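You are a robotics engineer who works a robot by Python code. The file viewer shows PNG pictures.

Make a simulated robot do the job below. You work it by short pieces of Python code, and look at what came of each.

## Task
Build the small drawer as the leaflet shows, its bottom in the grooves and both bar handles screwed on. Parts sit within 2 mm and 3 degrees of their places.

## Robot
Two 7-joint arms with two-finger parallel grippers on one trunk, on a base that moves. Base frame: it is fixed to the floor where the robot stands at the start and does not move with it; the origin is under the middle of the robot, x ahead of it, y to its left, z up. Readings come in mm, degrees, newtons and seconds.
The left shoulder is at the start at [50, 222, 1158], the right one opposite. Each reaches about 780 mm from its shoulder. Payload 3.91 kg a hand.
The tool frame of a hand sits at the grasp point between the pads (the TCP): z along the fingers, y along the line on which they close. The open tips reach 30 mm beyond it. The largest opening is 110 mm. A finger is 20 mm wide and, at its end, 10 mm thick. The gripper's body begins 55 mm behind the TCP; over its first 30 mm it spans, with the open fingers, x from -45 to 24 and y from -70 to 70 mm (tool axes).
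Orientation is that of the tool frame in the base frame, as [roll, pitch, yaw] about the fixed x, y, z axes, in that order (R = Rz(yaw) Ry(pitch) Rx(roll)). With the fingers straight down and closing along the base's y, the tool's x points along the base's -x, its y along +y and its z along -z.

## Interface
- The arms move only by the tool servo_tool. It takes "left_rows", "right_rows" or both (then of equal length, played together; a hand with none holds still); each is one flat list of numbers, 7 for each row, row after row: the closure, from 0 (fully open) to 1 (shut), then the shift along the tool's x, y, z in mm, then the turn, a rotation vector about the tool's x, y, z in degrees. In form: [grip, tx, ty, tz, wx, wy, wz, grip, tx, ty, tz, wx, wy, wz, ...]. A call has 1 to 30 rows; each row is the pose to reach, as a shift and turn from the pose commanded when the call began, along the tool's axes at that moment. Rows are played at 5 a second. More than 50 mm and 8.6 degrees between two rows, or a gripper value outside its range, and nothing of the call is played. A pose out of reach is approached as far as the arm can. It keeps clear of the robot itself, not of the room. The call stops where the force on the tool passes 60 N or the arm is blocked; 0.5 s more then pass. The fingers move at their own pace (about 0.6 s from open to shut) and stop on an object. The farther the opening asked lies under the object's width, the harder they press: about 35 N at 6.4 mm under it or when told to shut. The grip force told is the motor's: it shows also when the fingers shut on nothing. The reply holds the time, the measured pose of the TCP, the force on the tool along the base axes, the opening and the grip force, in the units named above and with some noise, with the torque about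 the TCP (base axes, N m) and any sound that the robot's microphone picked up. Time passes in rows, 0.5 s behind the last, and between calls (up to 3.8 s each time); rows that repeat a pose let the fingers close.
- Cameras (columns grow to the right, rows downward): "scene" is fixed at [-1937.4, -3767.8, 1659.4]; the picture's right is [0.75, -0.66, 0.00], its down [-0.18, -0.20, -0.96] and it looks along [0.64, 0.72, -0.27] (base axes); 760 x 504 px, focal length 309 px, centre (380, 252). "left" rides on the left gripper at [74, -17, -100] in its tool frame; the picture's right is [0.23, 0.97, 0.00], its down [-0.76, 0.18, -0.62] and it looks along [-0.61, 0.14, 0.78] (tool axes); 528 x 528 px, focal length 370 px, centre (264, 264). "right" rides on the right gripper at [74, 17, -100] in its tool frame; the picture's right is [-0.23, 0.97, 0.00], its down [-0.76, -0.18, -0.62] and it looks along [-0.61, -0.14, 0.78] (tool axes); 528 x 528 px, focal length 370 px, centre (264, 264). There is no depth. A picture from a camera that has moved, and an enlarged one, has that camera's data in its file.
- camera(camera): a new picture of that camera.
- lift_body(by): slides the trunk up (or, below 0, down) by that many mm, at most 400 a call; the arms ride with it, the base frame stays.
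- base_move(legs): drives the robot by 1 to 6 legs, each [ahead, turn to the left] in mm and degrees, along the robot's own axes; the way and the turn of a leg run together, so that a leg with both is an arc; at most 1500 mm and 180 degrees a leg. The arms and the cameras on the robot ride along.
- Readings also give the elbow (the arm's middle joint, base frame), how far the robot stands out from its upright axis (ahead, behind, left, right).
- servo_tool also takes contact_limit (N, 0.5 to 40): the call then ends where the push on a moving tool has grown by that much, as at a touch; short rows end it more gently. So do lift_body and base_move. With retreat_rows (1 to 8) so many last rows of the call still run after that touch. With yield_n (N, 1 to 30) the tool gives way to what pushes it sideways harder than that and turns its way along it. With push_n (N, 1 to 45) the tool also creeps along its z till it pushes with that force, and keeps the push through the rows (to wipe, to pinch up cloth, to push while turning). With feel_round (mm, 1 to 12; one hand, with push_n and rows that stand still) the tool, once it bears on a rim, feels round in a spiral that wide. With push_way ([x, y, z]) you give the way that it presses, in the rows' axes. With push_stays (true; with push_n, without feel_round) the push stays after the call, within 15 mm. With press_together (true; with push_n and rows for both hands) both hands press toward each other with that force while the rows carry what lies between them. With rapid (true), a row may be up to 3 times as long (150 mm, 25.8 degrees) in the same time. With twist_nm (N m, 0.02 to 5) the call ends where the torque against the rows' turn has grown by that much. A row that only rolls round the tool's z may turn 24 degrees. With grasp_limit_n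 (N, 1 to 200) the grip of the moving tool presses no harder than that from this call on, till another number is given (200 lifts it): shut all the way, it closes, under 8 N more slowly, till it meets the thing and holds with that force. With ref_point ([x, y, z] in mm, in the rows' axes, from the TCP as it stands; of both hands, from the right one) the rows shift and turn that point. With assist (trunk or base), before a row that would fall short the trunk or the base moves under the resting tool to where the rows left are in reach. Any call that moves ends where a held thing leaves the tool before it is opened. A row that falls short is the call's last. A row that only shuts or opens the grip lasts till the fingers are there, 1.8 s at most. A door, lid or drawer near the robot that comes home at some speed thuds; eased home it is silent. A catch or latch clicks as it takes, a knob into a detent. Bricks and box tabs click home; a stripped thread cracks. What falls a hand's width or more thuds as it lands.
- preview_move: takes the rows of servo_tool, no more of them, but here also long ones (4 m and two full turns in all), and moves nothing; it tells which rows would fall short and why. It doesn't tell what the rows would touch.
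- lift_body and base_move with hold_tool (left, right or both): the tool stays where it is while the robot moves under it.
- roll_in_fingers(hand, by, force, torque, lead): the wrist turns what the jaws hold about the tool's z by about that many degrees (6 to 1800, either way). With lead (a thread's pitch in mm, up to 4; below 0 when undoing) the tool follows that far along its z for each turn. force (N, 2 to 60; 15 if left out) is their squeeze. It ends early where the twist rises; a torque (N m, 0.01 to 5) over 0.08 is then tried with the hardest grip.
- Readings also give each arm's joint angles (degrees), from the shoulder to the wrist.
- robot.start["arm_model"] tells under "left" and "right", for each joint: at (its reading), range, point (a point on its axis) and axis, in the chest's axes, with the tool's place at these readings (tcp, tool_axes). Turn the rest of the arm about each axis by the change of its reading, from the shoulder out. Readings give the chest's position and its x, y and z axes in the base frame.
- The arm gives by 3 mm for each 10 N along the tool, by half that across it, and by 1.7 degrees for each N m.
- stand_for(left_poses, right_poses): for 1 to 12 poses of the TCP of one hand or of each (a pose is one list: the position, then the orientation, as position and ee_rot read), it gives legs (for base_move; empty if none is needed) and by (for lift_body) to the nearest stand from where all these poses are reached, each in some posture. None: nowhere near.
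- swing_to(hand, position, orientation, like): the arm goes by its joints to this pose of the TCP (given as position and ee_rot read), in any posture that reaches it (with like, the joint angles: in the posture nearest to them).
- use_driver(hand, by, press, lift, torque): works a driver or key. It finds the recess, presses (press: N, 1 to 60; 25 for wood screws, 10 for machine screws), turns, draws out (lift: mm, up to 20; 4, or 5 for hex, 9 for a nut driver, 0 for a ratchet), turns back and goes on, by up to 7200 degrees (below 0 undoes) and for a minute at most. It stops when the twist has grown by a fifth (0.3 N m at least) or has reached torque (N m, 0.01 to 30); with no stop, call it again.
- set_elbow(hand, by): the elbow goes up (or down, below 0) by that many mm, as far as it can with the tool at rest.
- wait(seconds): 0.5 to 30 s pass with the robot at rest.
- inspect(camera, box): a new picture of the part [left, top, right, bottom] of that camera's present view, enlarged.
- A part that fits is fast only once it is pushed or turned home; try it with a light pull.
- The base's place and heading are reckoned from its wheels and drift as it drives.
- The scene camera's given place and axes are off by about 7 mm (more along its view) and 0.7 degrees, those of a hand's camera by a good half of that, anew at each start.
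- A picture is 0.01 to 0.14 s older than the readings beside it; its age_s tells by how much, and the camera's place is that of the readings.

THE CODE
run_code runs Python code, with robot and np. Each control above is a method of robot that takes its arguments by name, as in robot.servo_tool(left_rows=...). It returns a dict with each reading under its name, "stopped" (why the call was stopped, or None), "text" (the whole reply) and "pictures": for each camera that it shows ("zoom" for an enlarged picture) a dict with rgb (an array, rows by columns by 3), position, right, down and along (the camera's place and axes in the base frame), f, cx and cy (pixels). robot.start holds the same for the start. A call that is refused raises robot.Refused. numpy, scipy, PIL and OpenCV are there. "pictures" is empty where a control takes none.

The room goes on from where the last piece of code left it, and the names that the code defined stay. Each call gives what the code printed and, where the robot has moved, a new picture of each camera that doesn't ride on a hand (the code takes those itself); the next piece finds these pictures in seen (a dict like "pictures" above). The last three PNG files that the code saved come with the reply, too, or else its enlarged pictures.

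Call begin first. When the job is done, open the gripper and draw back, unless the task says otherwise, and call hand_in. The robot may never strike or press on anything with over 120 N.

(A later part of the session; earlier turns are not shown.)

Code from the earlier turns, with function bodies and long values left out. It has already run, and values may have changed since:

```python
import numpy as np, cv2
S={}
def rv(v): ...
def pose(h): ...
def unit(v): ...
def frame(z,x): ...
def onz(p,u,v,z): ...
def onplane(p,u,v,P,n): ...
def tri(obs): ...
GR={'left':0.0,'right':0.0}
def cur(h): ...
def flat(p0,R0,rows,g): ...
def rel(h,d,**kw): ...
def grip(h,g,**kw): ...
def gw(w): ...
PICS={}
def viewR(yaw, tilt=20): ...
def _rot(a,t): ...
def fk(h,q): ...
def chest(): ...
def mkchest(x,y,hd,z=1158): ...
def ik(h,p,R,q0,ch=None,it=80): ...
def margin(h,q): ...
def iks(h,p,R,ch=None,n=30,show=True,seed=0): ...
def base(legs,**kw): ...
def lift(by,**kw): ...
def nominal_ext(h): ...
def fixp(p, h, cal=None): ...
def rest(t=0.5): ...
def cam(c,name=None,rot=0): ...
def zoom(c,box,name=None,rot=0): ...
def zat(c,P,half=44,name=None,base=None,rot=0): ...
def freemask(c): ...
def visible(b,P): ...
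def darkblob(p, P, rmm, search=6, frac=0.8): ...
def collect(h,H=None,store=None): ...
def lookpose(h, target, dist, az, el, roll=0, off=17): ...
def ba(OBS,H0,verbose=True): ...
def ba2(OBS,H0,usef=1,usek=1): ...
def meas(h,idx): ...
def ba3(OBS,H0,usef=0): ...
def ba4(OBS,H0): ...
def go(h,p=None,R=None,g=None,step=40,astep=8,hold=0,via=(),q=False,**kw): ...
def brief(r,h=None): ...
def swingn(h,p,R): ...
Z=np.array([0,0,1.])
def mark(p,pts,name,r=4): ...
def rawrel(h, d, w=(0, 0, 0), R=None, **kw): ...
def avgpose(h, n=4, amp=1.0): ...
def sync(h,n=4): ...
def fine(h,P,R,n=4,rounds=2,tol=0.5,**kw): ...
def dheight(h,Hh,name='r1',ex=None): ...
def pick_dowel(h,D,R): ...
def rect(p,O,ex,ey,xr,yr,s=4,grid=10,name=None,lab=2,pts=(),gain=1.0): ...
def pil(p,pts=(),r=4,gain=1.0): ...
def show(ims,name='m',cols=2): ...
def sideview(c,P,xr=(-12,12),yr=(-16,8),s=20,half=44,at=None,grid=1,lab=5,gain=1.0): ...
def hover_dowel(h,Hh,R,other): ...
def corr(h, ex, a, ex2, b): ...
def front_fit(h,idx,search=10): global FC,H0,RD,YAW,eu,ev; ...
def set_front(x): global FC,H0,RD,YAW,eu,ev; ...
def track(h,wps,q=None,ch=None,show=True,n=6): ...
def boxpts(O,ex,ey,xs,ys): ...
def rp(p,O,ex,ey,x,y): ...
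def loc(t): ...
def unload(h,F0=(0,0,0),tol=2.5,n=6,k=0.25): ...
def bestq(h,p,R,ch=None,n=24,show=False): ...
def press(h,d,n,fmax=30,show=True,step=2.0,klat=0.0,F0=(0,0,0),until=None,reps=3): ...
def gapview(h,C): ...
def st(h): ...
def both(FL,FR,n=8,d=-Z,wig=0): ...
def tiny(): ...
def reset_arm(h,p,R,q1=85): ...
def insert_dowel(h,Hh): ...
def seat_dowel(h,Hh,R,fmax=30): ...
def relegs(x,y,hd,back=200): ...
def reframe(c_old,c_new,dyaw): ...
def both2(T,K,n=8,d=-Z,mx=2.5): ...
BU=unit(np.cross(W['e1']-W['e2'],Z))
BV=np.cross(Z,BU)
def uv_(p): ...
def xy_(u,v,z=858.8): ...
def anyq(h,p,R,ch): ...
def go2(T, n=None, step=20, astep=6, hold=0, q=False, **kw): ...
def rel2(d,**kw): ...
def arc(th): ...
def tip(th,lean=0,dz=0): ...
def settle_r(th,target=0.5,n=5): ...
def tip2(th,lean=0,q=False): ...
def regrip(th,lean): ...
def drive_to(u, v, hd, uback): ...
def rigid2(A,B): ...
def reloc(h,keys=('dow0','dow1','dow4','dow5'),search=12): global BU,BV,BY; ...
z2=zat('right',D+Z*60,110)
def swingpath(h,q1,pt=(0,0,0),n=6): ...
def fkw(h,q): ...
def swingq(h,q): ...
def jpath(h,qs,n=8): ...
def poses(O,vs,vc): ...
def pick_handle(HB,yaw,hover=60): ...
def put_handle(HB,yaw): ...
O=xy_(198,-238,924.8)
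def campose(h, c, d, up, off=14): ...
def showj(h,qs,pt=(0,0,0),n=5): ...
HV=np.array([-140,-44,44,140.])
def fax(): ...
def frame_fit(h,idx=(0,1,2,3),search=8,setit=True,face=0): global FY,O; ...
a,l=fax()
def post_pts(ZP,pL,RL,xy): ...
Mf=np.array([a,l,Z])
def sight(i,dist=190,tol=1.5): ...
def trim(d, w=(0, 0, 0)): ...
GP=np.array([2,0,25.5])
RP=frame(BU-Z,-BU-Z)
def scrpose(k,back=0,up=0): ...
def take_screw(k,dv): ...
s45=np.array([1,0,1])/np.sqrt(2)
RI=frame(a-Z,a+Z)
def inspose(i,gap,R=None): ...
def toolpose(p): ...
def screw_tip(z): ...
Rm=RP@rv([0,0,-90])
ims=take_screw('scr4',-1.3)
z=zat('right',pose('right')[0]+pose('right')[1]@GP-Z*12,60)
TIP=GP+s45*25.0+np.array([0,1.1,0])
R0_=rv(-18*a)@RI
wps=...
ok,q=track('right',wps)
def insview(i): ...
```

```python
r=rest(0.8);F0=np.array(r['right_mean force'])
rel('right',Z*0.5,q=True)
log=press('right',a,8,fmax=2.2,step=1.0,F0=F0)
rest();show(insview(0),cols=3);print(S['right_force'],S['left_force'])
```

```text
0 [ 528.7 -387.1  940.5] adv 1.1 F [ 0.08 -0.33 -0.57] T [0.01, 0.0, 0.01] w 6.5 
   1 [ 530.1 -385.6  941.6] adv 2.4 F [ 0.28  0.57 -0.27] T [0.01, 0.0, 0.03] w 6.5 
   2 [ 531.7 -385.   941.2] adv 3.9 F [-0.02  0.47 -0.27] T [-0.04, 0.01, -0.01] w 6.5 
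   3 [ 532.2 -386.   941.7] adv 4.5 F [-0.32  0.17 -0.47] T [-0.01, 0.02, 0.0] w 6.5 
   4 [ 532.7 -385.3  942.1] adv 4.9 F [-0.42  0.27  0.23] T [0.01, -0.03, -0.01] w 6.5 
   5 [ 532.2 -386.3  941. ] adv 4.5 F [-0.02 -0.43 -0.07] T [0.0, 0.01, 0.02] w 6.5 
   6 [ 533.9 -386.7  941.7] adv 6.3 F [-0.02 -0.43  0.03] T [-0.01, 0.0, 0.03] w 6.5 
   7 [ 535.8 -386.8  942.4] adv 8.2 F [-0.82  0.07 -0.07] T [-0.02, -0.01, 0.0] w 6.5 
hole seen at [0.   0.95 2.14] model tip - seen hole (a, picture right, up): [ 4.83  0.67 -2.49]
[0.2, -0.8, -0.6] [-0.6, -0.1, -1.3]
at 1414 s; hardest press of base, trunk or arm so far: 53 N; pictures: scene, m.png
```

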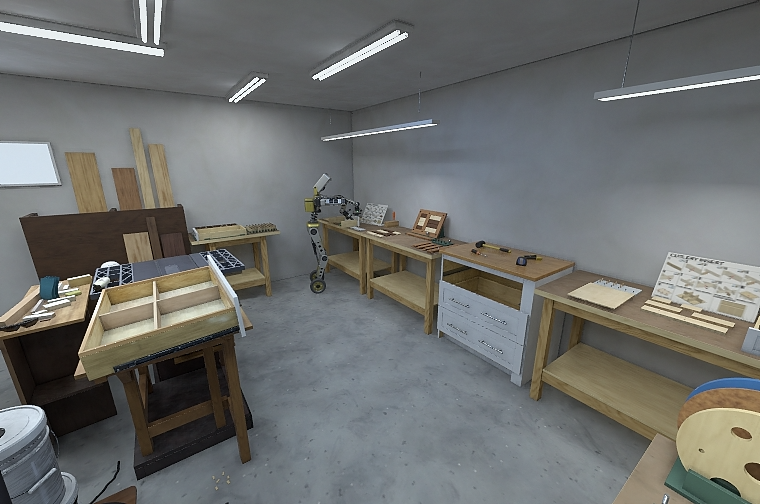

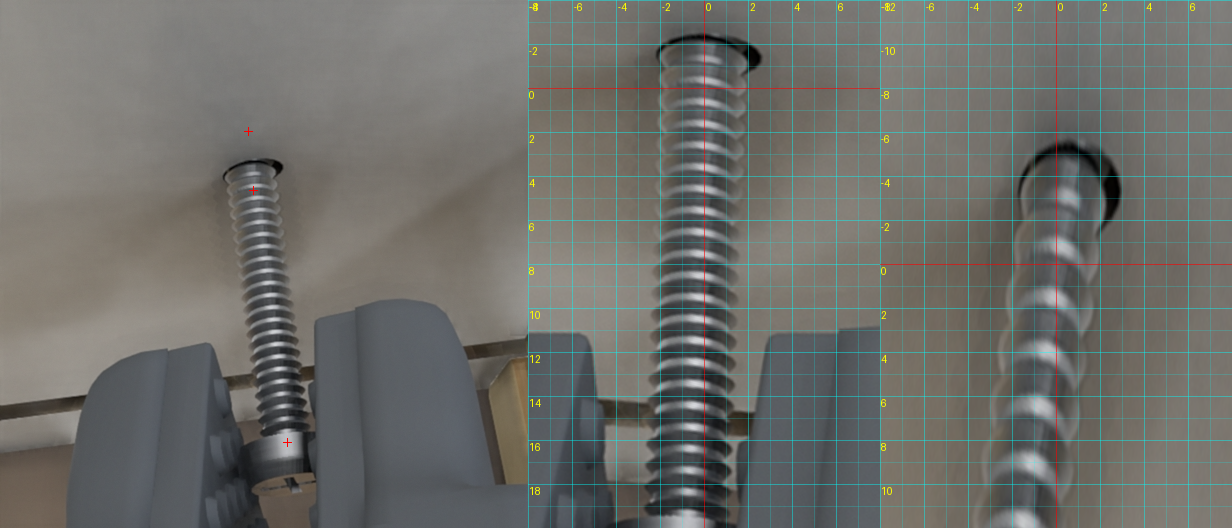

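```python
log=press('right',a+R0_[:,1]*0.05,7,fmax=2.5,step=1.5,F0=F0,klat=0.15)
rest();show(insview(0),cols=3);print(S['right_force'],S['left_force'])
```

```text
0 [ 536.9 -388.3  940.8] adv 1.4 F [ 0.08 -0.13 -0.27] T [-0.01, -0.01, 0.01] w 6.5 
   1 [ 537.5 -386.7  941.7] adv 1.8 F [-0.02 -0.13 -0.57] T [0.0, 0.02, -0.01] w 6.5 
   2 [ 540.8 -388.   941.4] adv 5.2 F [0.18 0.37 0.73] T [0.01, 0.0, -0.04] w 6.5 
   3 [ 541.3 -386.8  941. ] adv 5.5 F [-0.52  0.67 -0.17] T [-0.02, 0.01, -0.02] w 6.5 
   4 [ 542.5 -388.3  942.9] adv 7.0 F [-0.92 -1.03 -0.77] T [-0.01, 0.01, -0.03] w 6.5 
   5 [ 544.5 -389.   940.2] adv 9.0 F [-0.52  0.17  0.83] T [-0.03, 0.01, 0.0] w 6.5 
   6 [ 545.7 -387.5  941.1] adv 10.0 F [-0.52 -0.03  0.33] T [0.0, 0.0, 0.0] w 6.5 
hole seen at [0.   1.59 4.43] model tip - seen hole (a, picture right, up): [15.35  1.35 -4.18]
[-0.8, 0.2, 0.5] [0.4, -0.4, -0.7]
at 1419 s; hardest press of base, trunk or arm so far: 53 N; pictures: scene, m.png
```

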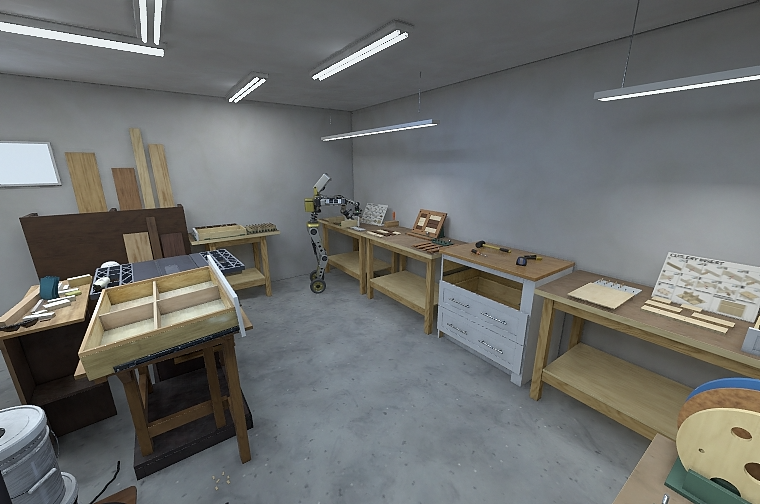

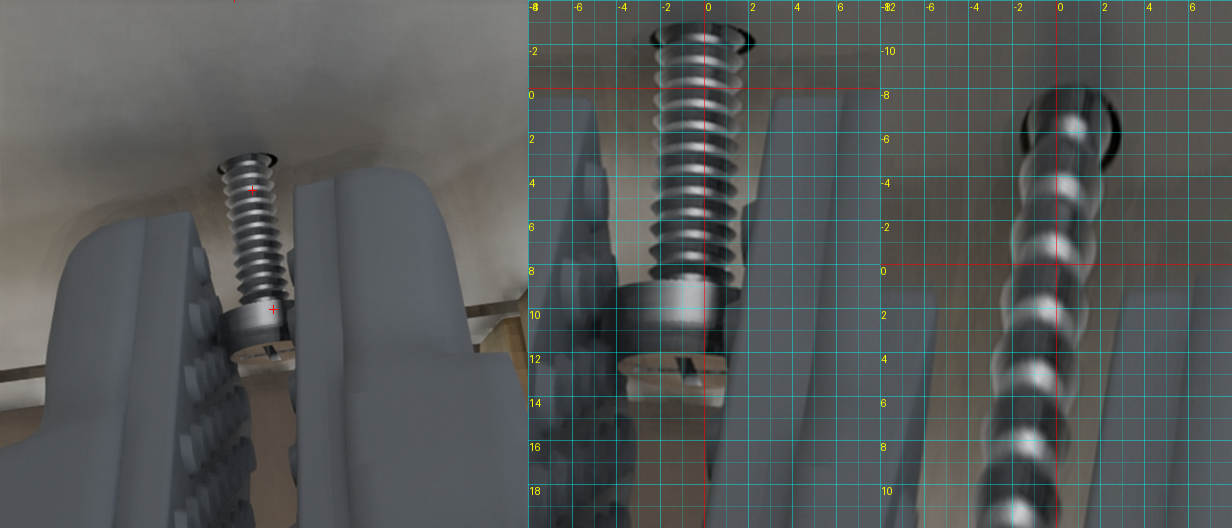

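```python
def nudge(i,R):
    grip('right',gw(16),q=True);rel('right',-a*26,q=True,step=8,hold=1)
    up=np.cross(R[:,1],a);up*=np.sign(up[2])
    grip('right',1.0,q=True);rel('right',-up*1.3+a*11,q=True,step=4,hold=1)
    r=rest(0.8);F0=np.array(r['right_mean force'])
    log=press('right',a,14,fmax=2.5,step=1.3,F0=F0,show=False);print(np.round(log,1).tolist())
    print('left',S['left_force'])
    rel('right',-a*18,q=True,step=6,hold=1)
    rest();show(insview(i),cols=3);print(S['left_force'])
nudge(0,R0_)
```

```text
[[1.3, -0.9], [3.1, 0.0], [3.1, -0.6], [5.4, 0.7], [6.3, -0.3], [8.9, 0.0], [8.6, -0.3], [9.6, 1.3], [9.9, 3.6]]
left [2.5, -0.5, -1.0]
hole seen at [-0.    1.14 -1.19] model tip - seen hole (a, picture right, up): [-6.32  1.79 -0.28]
[0.6, -0.4, -0.8]
at 1431 s; hardest press of base, trunk or arm so far: 53 N; pictures: scene, m.png
```

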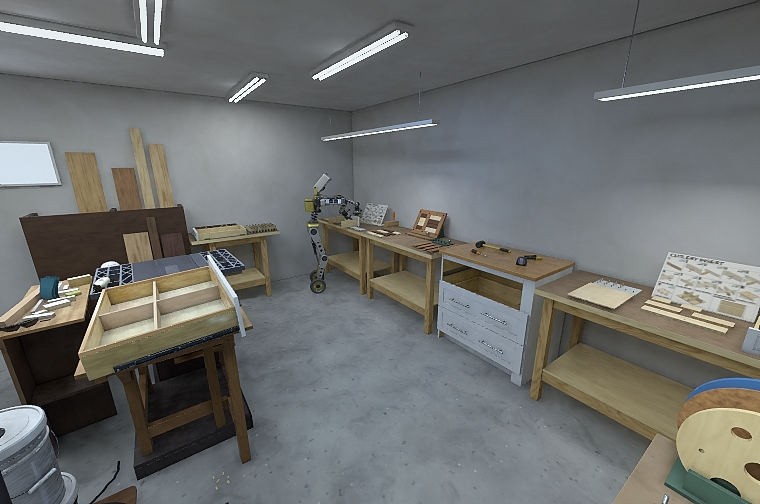

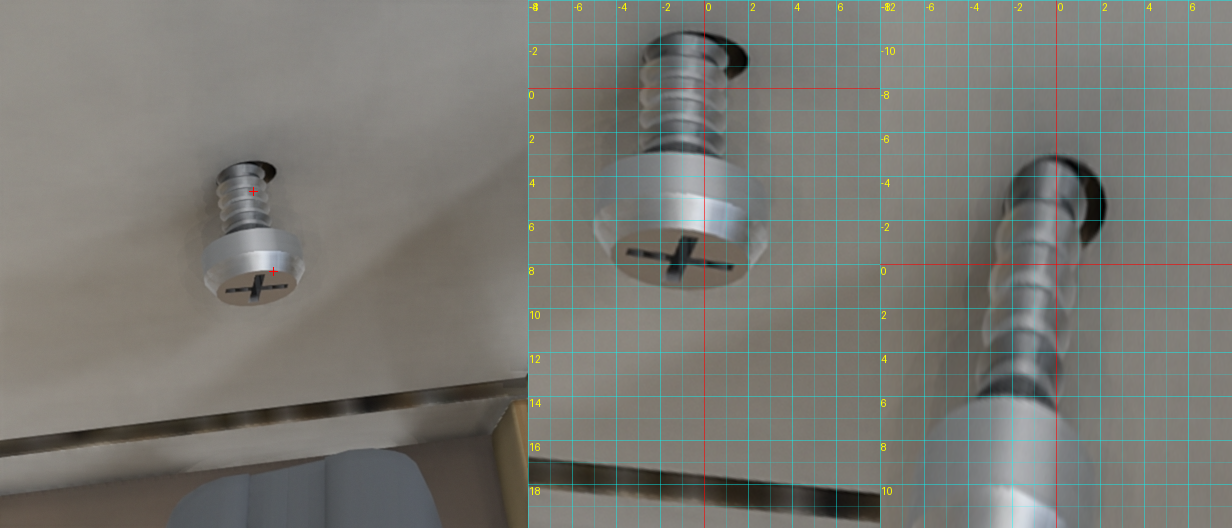

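```python
rel('right',a*15,q=True,step=4,hold=1)
r=rest(0.8);F0=np.array(r['right_mean force']);FL0=np.array(r['left_mean force'])
log=press('right',a,6,fmax=3,step=1.0,F0=F0,show=False);print(np.round(log,1).tolist())
def st2(tag=''):
    r=rest(0.7);print(tag,'R',(Mf@(np.array(r['right_mean force'])-F0)).round(1),'L',(Mf@(np.array(r['left_mean force'])-FL0)).round(1),'LT',r['left_torque'],'a',round(a@(np.array(r['right_position'])-O),1));return -a@(np.array(r['right_mean force'])-F0)
st2('start')
def post0(dz):
    # raise post 0 by dz, post 1 stays
    return trim(Z*dz/2,-a*np.degrees(dz/96))
tot=0
for dz in (0.4,0.4,-0.8,-0.4,-0.4):
    post0(dz);tot+=dz
    f=st2('dz %.1f'%tot)
    if f<1.2: break
rest();show(insview(0)+[cam('left')],cols=4)
```

```text
[[1.5, -0.0], [1.7, 1.6], [2.1, 2.6], [2.6, 4.6]]
start R [-3.2 -0.1 -0.1] L [ 3.7 -0.4  0.1] LT [0.03, -0.09, 0.2] a -33.1
dz 0.4 R [-3.7 -0.   0. ] L [ 3.5 -0.6 -0.2] LT [0.01, -0.09, 0.22] a -33.2
dz 0.8 R [-4.3 -0.3 -0.2] L [ 4.2 -0.5  0.1] LT [-0.01, -0.11, 0.23] a -33.4
dz 0.0 R [-3.8 -0.1 -0.3] L [ 3.5 -0.4  0.3] LT [0.0, -0.09, 0.18] a -33.1
dz -0.4 R [-3.2  0.3  0.1] L [3.6 0.5 0.6] LT [-0.02, -0.08, 0.17] a -33.1
dz -0.8 R [-3.8  0.1  0.2] L [ 3.4 -0.5  0.1] LT [-0.02, -0.09, 0.23] a -33.3
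hole seen at [-0.    1.35  4.74] model tip - seen hole (a, picture right, up): [12.35  0.59 -6.76]
at 1444 s; hardest press of base, trunk or arm so far: 53 N; pictures: scene, m.png
```

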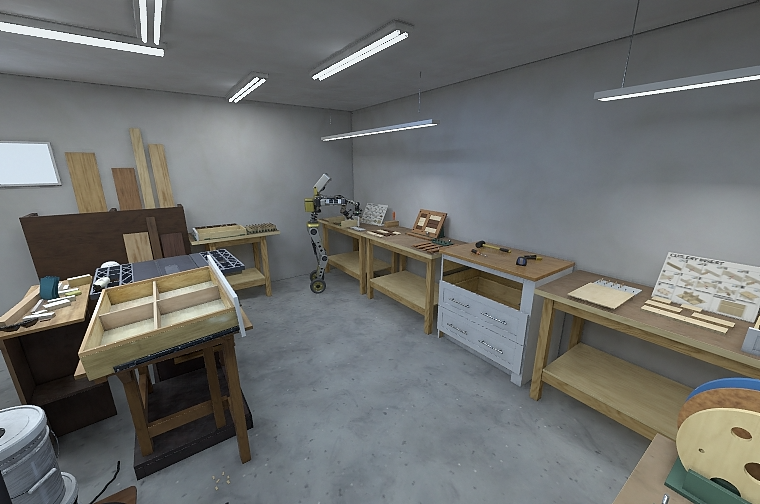

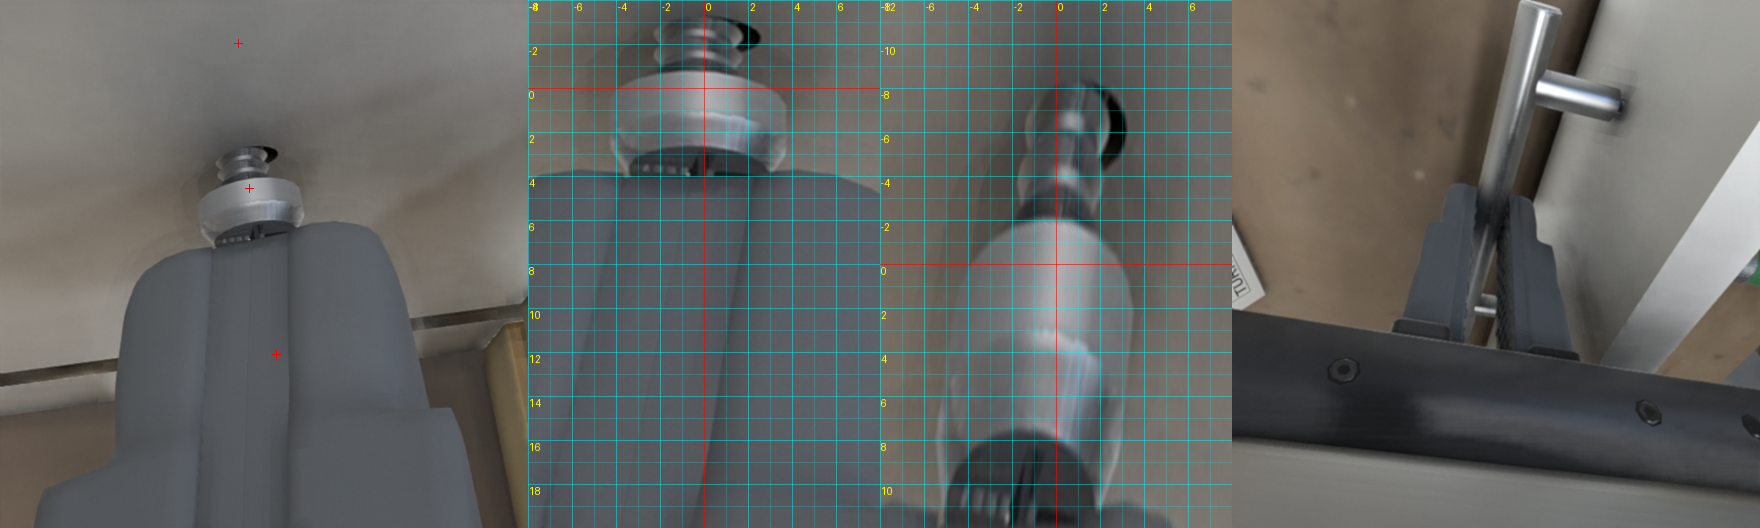

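```python
post0(-tot);tot=0
rel('right',-a*18,q=True,step=6,hold=1)
rest();H=O+l*HV[0]+a*19
zl=zat('left',H,50)
show(insview(0)+[pil(zl,gain=1.5)],cols=4);print(S['left_force'],S['left_torque'])
```

```text
hole seen at [-0.    1.42 -2.23] model tip - seen hole (a, picture right, up): [-4.67  2.14  0.71]
[0.6, -0.8, -1.9] [0.0, 0.02, -0.01]
at 1446 s; hardest press of base, trunk or arm so far: 53 N; pictures: scene, m.png
```

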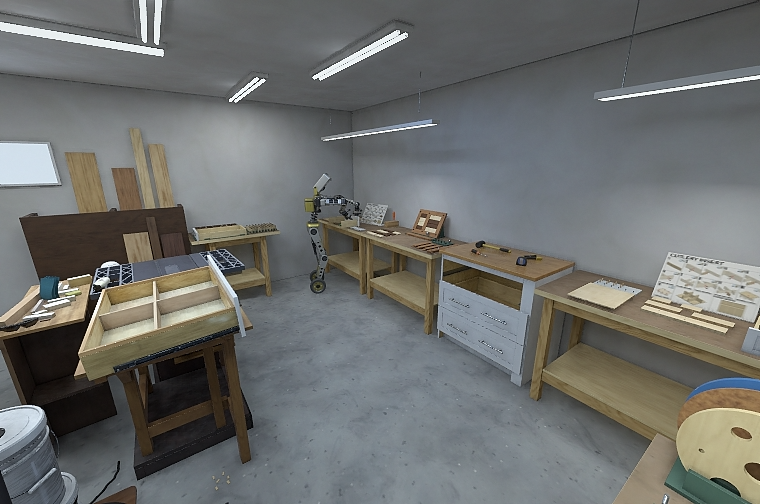

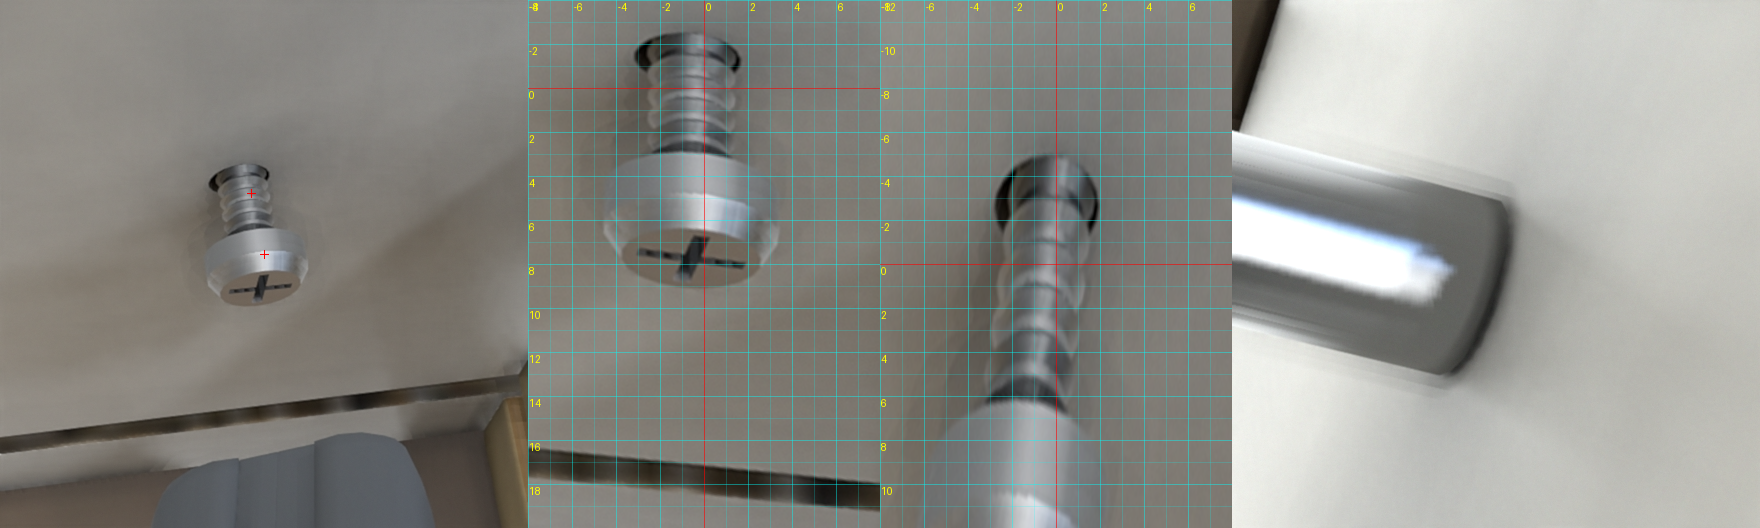

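```python
go('right',inspose(0,25,R0_)+l*35+Z*8,R0_,q=True,step=15)
def heads():
    rest();ims=[]
    for i in (0,1):
        H=O+l*HV[i];z=zat('right',H-a*5,30);ims.append(rect(z,H,-l,-a,(-8,8),(-5,13),22,1,lab=2))
    return ims
A=heads()
r=rest(0.8);FL0=np.array(r['left_mean force'])
log=press('left',-a,5,fmax=1.8,step=0.6,F0=FL0)
B=heads();show(A+B,cols=4);print(S['left_force'],S['left_torque'])
```

```text
0 [ 629.8 -353.7  950.5] adv 0.0 F [ 0.41 -0.25 -0.49] T [-0.02, -0.02, 0.01] w 11.1 
   1 [ 630.9 -353.2  949.2] adv -1.0 F [ 1.41 -0.75 -0.69] T [0.01, -0.06, 0.11] w 11.1 
   2 [ 630.7 -353.1  949.1] adv -0.8 F [2.21 0.15 2.01] T [0.0, -0.06, 0.16] w 11.1 
[3.4, -1.0, -1.2] [0.0, -0.08, 0.14]
at 1451 s; hardest press of base, trunk or arm so far: 53 N; pictures: scene, m.png
```

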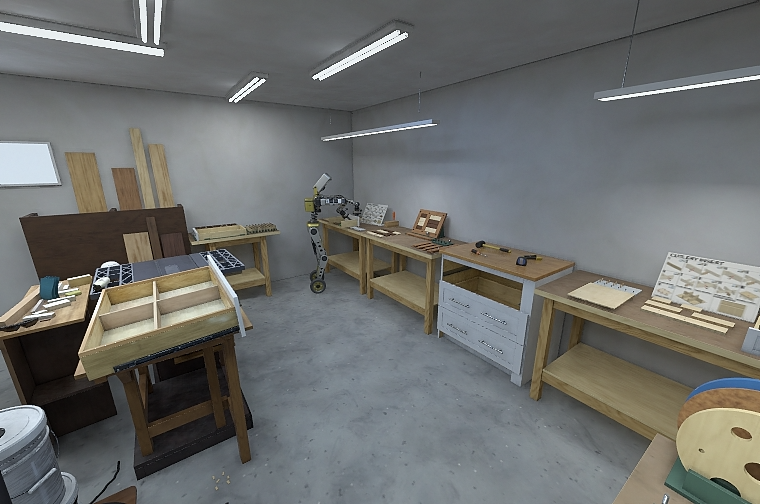

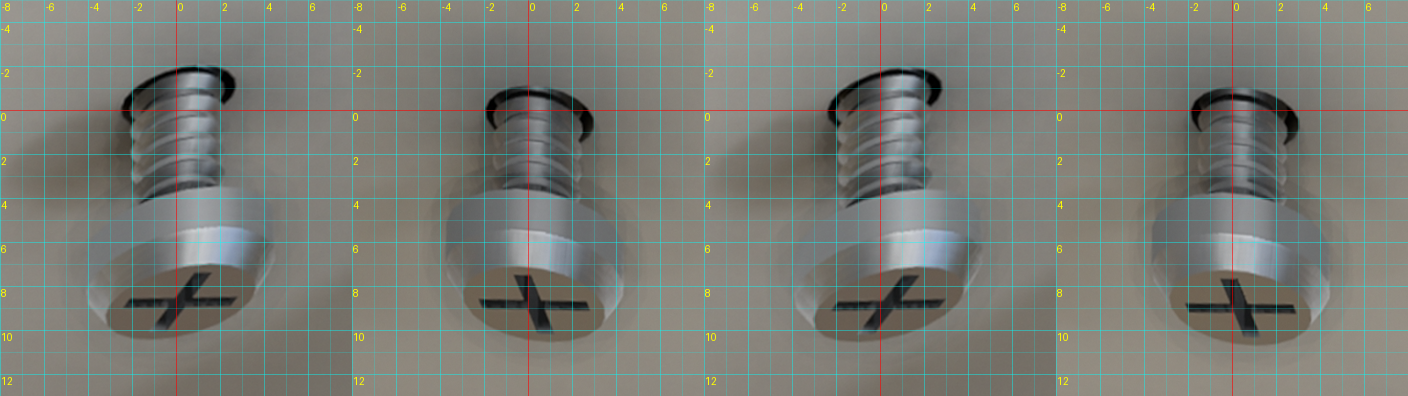

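```python
trim(a*0.4,Z*0.7);r=rest(1);print(r['left_mean force'],r['left_torque'])
B=heads()
Rl=frame(a*np.cos(np.radians(25))-Z*np.sin(np.radians(25)),Z)
Pb=xy_(-17,-298,874)
wps=[(inspose(1,70)+40*Z,RI),(xy_(-10,-298,975),frame(a*np.cos(np.radians(35))-Z*np.sin(np.radians(35)),Z)),(xy_(-70,-298,930),Rl),(xy_(-70,-298,875),frame(a,Z)),(Pb,frame(a,Z))]
ok,q=track('right',wps);print(ok)
show(B)
```

```text
[2.55, 0.09, -0.79] [-0.04, -0.04, 0.06]
    [ 472. -288.  982.] m28 [  89.    7. -110.  116.   33.  -78.  -77.] [ 288. -542. 1207.]
    [ 377. -296.  975.] m8 [  84.    7. -122.  136.   12.  -98.  -62.] [ 284. -544. 1180.]
    [ 317. -291.  930.] m0 [  70.    2. -139.  134.  -12. -115.  -57.] [ 278. -511. 1103.]
    [ 317. -291.  875.] m4 [  46.   11. -139.  108.  -57. -111.  -65.] [ 192. -520. 1005.]
    [ 370. -296.  874.] m11 [  50.   10. -135.  104.  -51. -104.  -62.] [ 209. -522. 1019.]
True
at 1453 s; hardest press of base, trunk or arm so far: 53 N; pictures: scene, m.png
```

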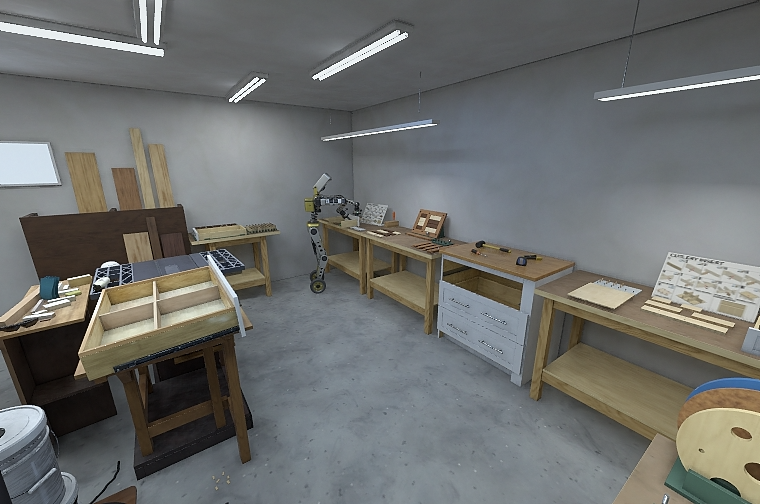

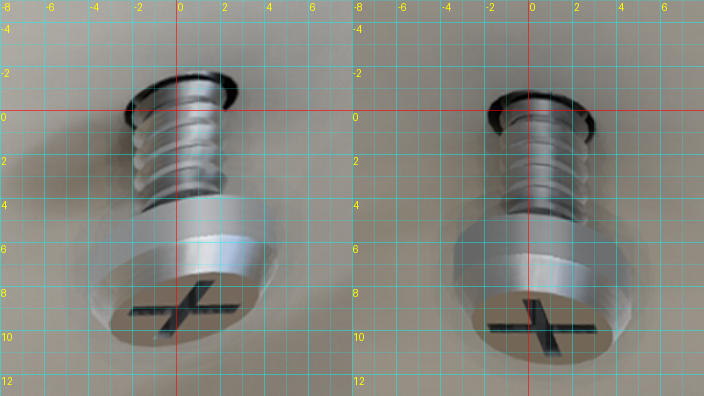

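```python
def tilt(t,d=None):
    d=a if d is None else d
    return frame(d*np.cos(np.radians(t))-Z*np.sin(np.radians(t)),Z*np.cos(np.radians(t))+d*np.sin(np.radians(t)))
go('right',xy_(20,-298,945),tilt(35),via=[(inspose(1,70)+40*Z,RI)],g=gw(60),q=True)
rest();b=cam('right');PICS['d1']=b
show([b,rect(b,xy_(0,-298,874),-BV,-BU,(-60,60),(-200,40),2.2,10,lab=2)])
print(S['right_joint angles'])
```

```text
[81.2, 8.2, -123.0, 126.7, 8.6, -90.1, -64.0]
at 1455 s; hardest press of base, trunk or arm so far: 53 N; pictures: scene, m.png
```

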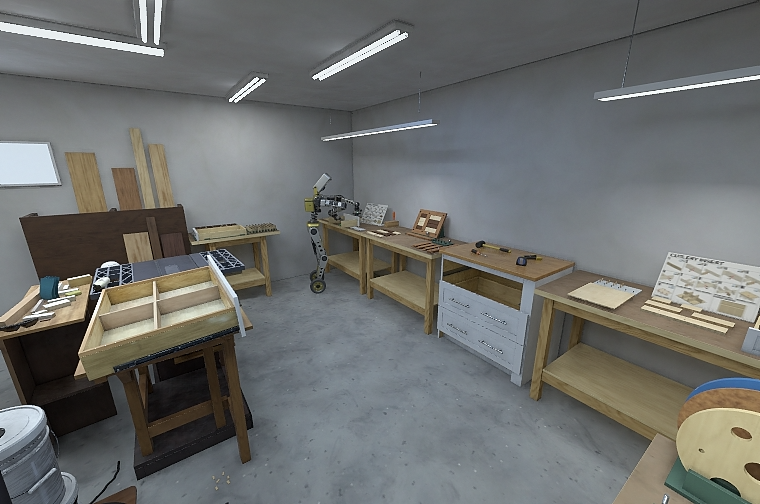

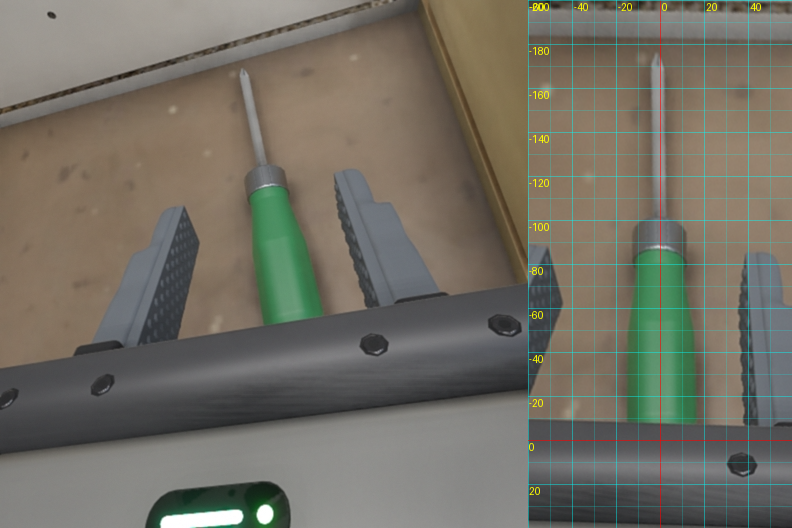

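```python
Pt=xy_(177,-296.5,874)
z1=zat('right',Pt,30,base=b);z1c=zat('right',xy_(85,-298,874),50,base=b)
wps=[(xy_(-25,-298,925),tilt(20,BU)),(xy_(-62,-298,890),tilt(3,BU))]
print(track('right',wps))
go('right',*wps[-1],via=wps[:-1],q=True,step=25)
rest();b2=cam('right');z2=zat('right',Pt,30,base=b2);print(S['right_joint angles'])
show([b2,pil(z1,[Pt]),pil(z2,[Pt])],cols=3)
```

```text
[ 362. -295.  925.] m8 [  73.    3. -138.  127.  -16. -107.  -57.] [ 280. -521. 1117.]
    [ 325. -292.  890.] m0 [  55.    5. -145.  114.  -46. -115.  -61.] [ 233. -511. 1036.]
(np.True_, array([  55.04,    5.37, -144.95,  113.53,  -46.  , -115.  ,  -61.09]))
R [364.5, -296.5, 922.7] [-180.0, -70.2, -5.2] F [0.0, -0.2, 0.4] T [0.02, -0.01, -0.01] w 59.9 g 0.2
   >> right hand out of reach, approached as far as the arm can: row 3 (row 3: the arm would meet the robot's body; short by 17.0 mm and 6.0 degrees)
Traceback (most recent call last):
  File "code161", line 5, in <module>
    go('right',*wps[-1],via=wps[:-1],q=True,step=25)
    ~~^^^^^^^^^^^^^^^^^^^^^^^^^^^^^^^^^^^^^^^^^^^^^^
RuntimeError: short
at 1456 s; hardest press of base, trunk or arm so far: 53 N; pictures: scene, 2259_zoom.png, 2260_zoom.png
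```

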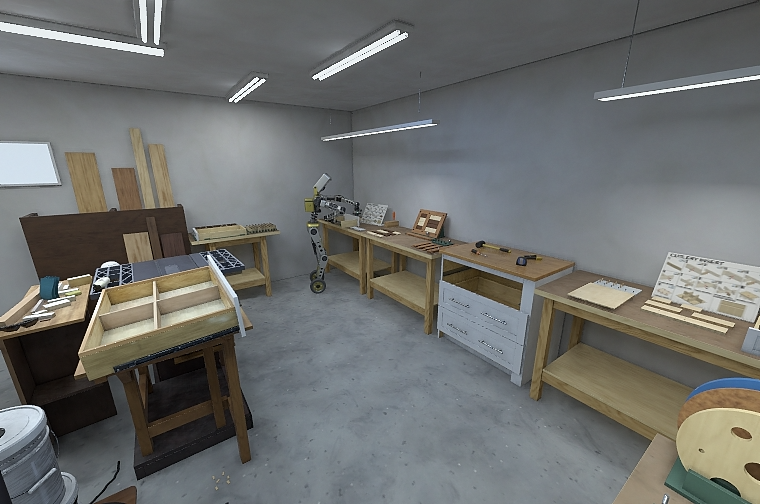

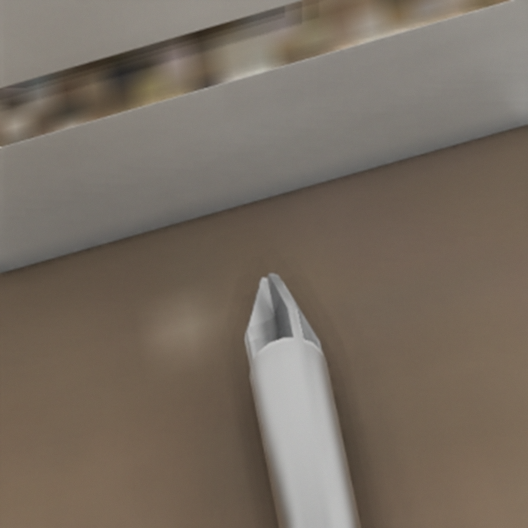

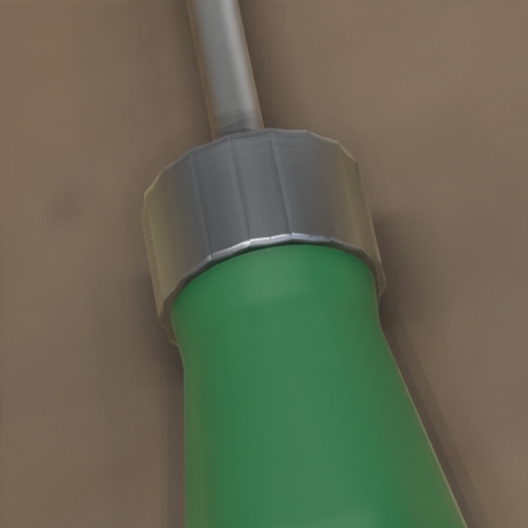

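```python
print(S['right_joint angles'],S['right_elbow'],S['chest position'])
def pv(tag,p,R,via=()):
    p0,R0=cur('right');rows=list(via)+[(np.array(p,float),R)]
    r=robot.preview_move(right_rows=flat(p0,R0,rows,GR['right']));print(tag,':',r['text'].replace('\n',' | ')[:420])
for u in (-17,0,15):
    pv('grasp%d'%u,xy_(u,-298,874),tilt(0,BU))
for i in (0,1):
    pv('drv%d'%i,O+l*HV[i]-a*208,frame(a,Z))
    pv('drv%d+15'%i,O+l*HV[i]-a*193,frame(a,Z))
```

```text
[71.0, 4.9, -136.3, 126.8, -17.6, -106.0, -59.3] [272.2, -529.5, 1108.1] [90.3, -168.5, 1218.0]
grasp-17 : right hand would fall short: row 1 (row 1: the arm would meet the robot's body; short by 47.0 mm and 19.0 degrees; the last pose is in reach with the trunk moved by -200.0 mm; with assist the robot looks for a place from which the rows are in reach)
grasp0 : every row is in reach
grasp15 : every row is in reach
drv0 : every row is in reach
drv0+15 : every row is in reach
drv1 : right hand would fall short: row 1 (row 1: the arm would meet the robot's body; short by 22.0 mm and 19.0 degrees; the last pose is in reach with the trunk moved by -150.0 mm; with assist the robot looks for a place from which the rows are in reach)
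drv1+15 : every row is in reach
at 1456 s; hardest press of base, trunk or arm so far: 53 N; pictures: scene
```

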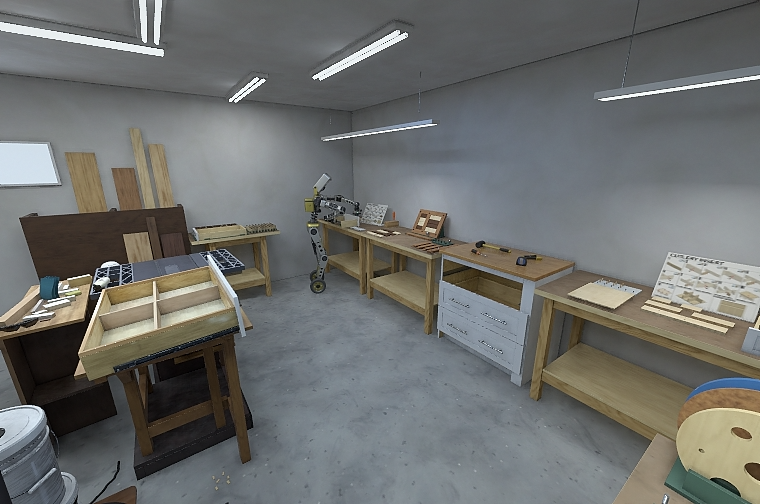

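```python
rest();b2=cam('right');z2=zat('right',Pt,30,base=b2);z2c=zat('right',xy_(85,-298,874),50,base=b2)
show([b2,pil(z2,[Pt]),pil(z1,[Pt])],cols=3)
for u,v in ((0,-298),(0,-345),(-17,-345),(-25,-345),(-17,-330)):
    pv('g%d,%d'%(u,v),xy_(u,v,874),tilt(0,BU),via=[(xy_(5,-298,915),tilt(10,BU)),(xy_(3,-298,885),tilt(0,BU))])
```

```text
g0,-298 : every row is in reach
g0,-345 : every row is in reach
g-17,-345 : every row is in reach
g-25,-345 : every row is in reach
g-17,-330 : every row is in reach
at 1457 s; hardest press of base, trunk or arm so far: 53 N; pictures: scene, m.png
```

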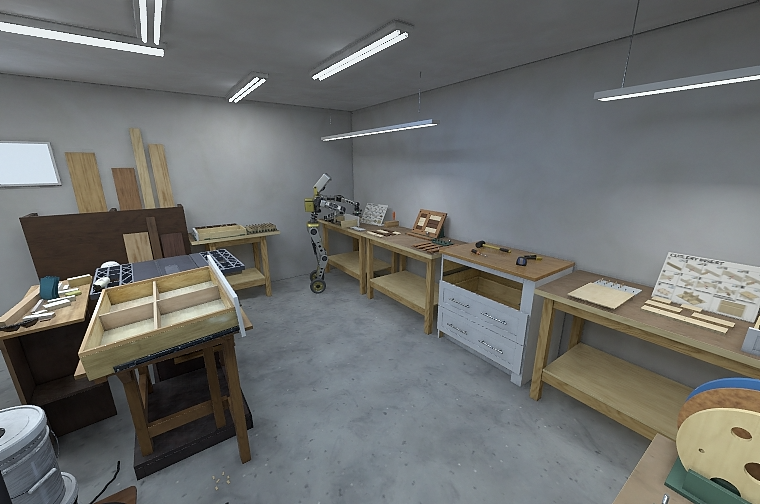

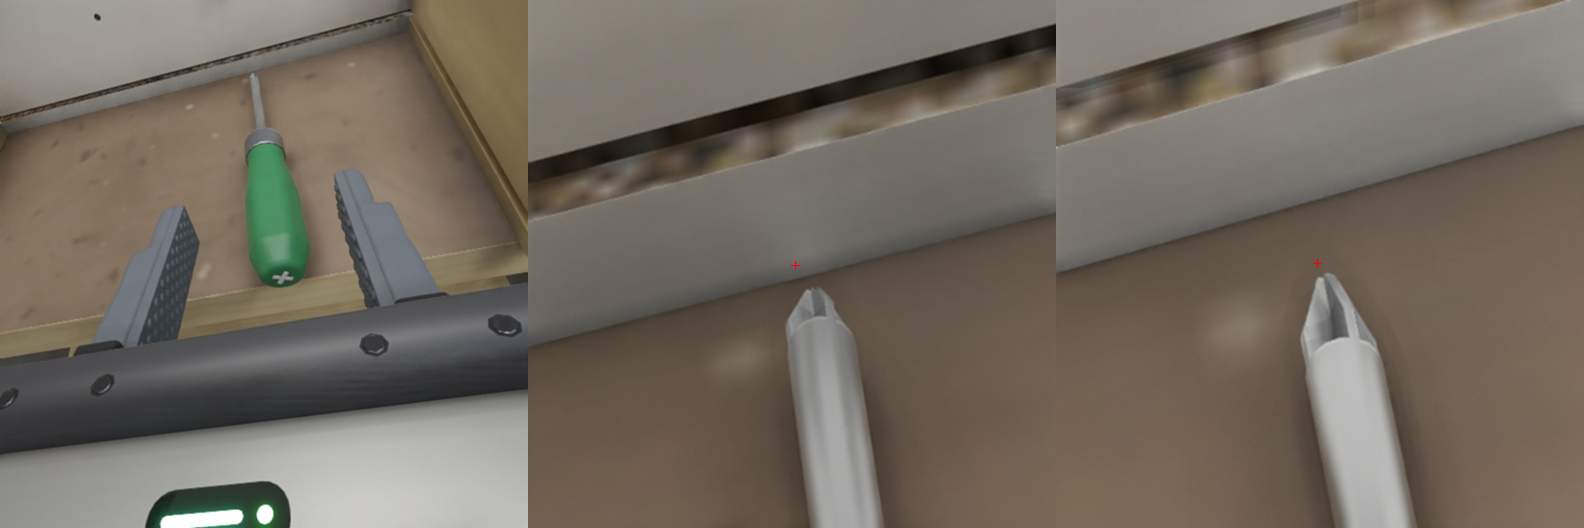

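```python
T,res=tri([(z2,288,292),(z1,270,278)]);print('tip',uv_(T),T[2],res)
Bt=onz(b2,283,277.5,874);zb=zat('right',Bt,30,base=b2)
print('butt',uv_(Bt))
for zz in (862,866,870,874): print(zz,uv_(onz(z2,288,292,zz)),uv_(onz(z1,270,278,zz)))
show([rect(zb,Bt,-BV,-Z,(-15,15),(-20,15),14,1,lab=5),zb])
```

```text
tip [ 180.05 -296.95] 869.4980430569279 [0.51, 0.51]
butt [  -5.6  -300.18]
862 [ 192.8  -296.53] [ 187.74 -295.68]
866 [ 185.98 -297.03] [ 183.64 -296.08]
870 [ 179.15 -297.52] [ 179.55 -296.49]
874 [ 172.33 -298.02] [ 175.45 -296.89]
at 1457 s; hardest press of base, trunk or arm so far: 53 N; pictures: m.png
```

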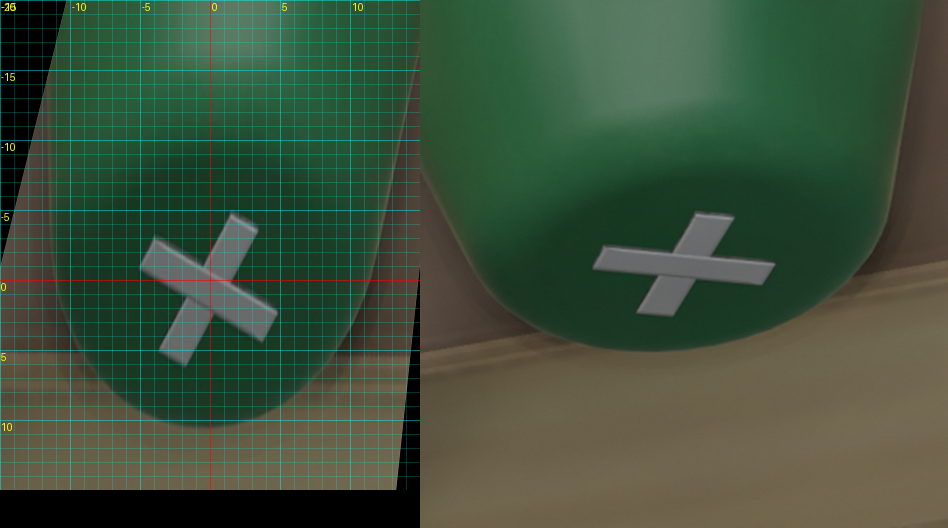

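```python
Bt=onz(b2,283,277.5,877.8);Tp=(onz(z2,288,292,864.4)+onz(z1,270,278,864.4))/2
print(uv_(Bt),uv_(Tp),np.linalg.norm(Tp-Bt))
dd=unit(Tp-Bt);RD=frame(dd,Z)
for s in (-3,0,3,8):
    pv('g%d'%s,Bt+dd*s,RD,via=[(xy_(5,-300,915),tilt(12,BU)),(Bt+dd*10+Z*8,RD)])
```

```text
[  -7.78 -300.6 ] [ 186.99 -296.37] 195.27930675646252
g-3 : every row is in reach
g0 : every row is in reach
g3 : every row is in reach
g8 : every row is in reach
at 1457 s; hardest press of base, trunk or arm so far: 53 N; pictures: scene
```

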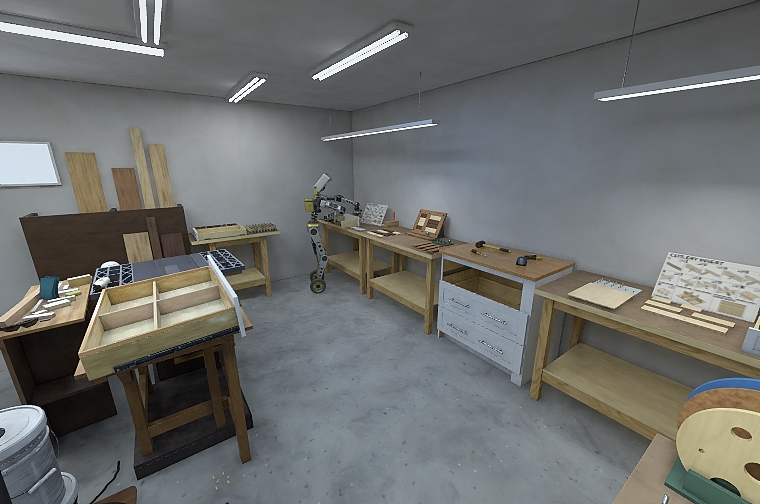

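```python
go('right',Bt+dd*10+Z*12,RD,via=[(xy_(5,-300,915),tilt(12,BU))],g=gw(50),q=True,step=15)
r=go('right',Bt,RD,step=4,contact_limit=3)
p,R=sync('right',3);print('err',p-Bt)
rest();b3=cam('right');z3=zat('right',Tp,30,base=b3)
zb=zat('right',Bt+dd*20,90,base=b3)
show([b3,pil(z3,[Tp]),pil(zb,[Bt,Bt+dd*30])],cols=3)
```

```text
R [378.0, -299.3, 879.2] [178.7, -85.9, -2.2] F [-1.4, 0.7, -0.1] T [-0.01, 0.02, -0.02] w 50.0 g 0.1
err [-1.44  1.09  1.23]
at 1463 s; hardest press of base, trunk or arm so far: 53 N; pictures: scene, m.png
```

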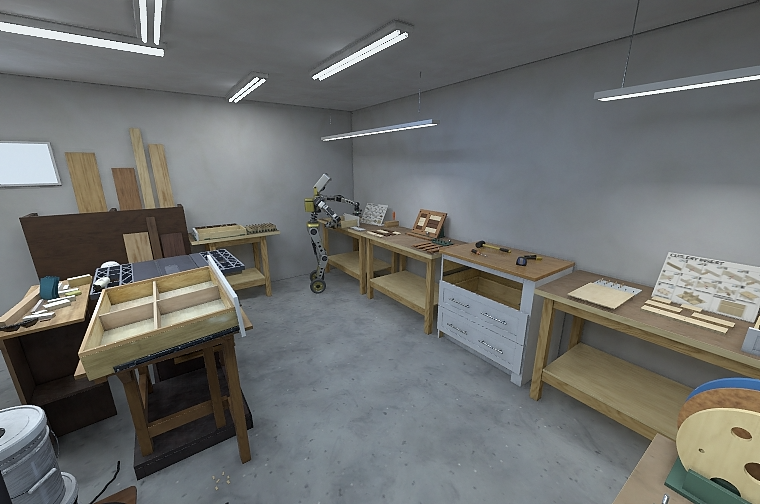

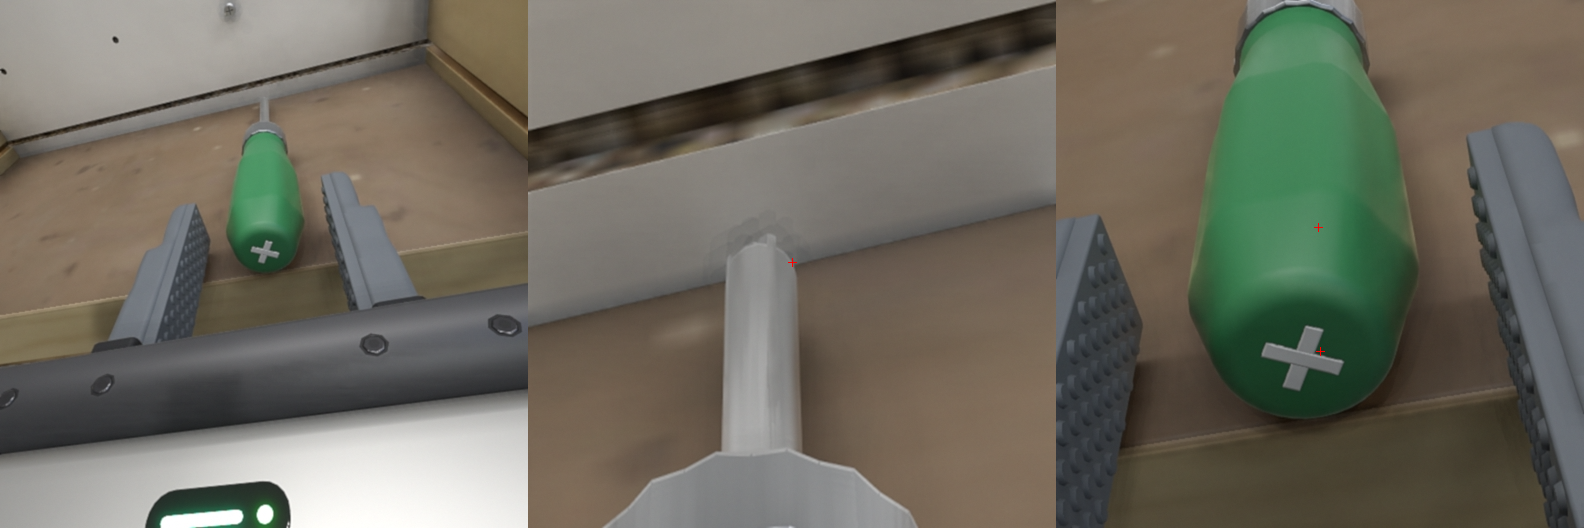

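```python
pt,Rt=toolpose(zb);print('picture tool - cmd',pt-cur('right')[0])
B2,res=tri([(b2,283,277.5),(zb,1303-1056,358)]);print('butt',uv_(B2),B2[2],res)
T2,res=tri([(z2,288,292),(z1,270,278),(z3,766-528,238)]);print('tip',uv_(T2),T2[2],res,np.linalg.norm(T2-B2))
for nm,z,u,v,s in (('butt',zb,247,358,0),('butt',zb,247,358,2),('tip',z3,238,238,194)):
    X=onplane(z,u,v,pt+Rt[:,2]*s,Rt[:,2]);print(nm,(Rt.T@(X-pt)).round(2))
```

```text
picture tool - cmd [-0.66  2.15 -0.07]
butt [  -7.82 -299.43] 877.446050113659 [1.16, 1.16]
tip [ 180.49 -296.33] 869.0963266535085 [1.1, 0.07, 1.17] 188.52060491514064
butt [0.18 1.15 0.  ]
butt [-1.26  0.82  2.  ]
tip [  2.6    3.25 194.  ]
at 1463 s; hardest press of base, trunk or arm so far: 53 N; pictures: none, as the robot has not moved
```

```python
p,R=cur('right');go('right',p+R[:,1]*1.2,R@rv([-0.5,0.4,0]),q=True,hold=1)
r=grip('right',1.0,hold=3,grasp_limit_n=200)
r=rel('right',Z*12+a*3,step=4,hold=2)
rest();b4=cam('right');p,R=toolpose(b4);z4=zat('right',p+R[:,2]*194,30,base=b4);zb4=zat('right',p+R[:,2]*20,90,base=b4)
show([b4,pil(z4,[p+R[:,2]*194]),pil(zb4,[p,p+R[:,2]*30])],cols=3)
```

```text
R [377.1, -299.5, 878.2] [-175.0, -86.4, -8.8] F [-0.8, 0.7, -0.1] T [0.0, -0.02, -0.03] w 30.6 g 35.3
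R [380.5, -299.9, 890.3] [-175.3, -86.2, -8.6] F [0.5, -0.6, -0.7] T [0.01, 0.1, -0.02] w 30.6 g 35.2
at 1467 s; hardest press of base, trunk or arm so far: 53 N; pictures: scene, m.png
```

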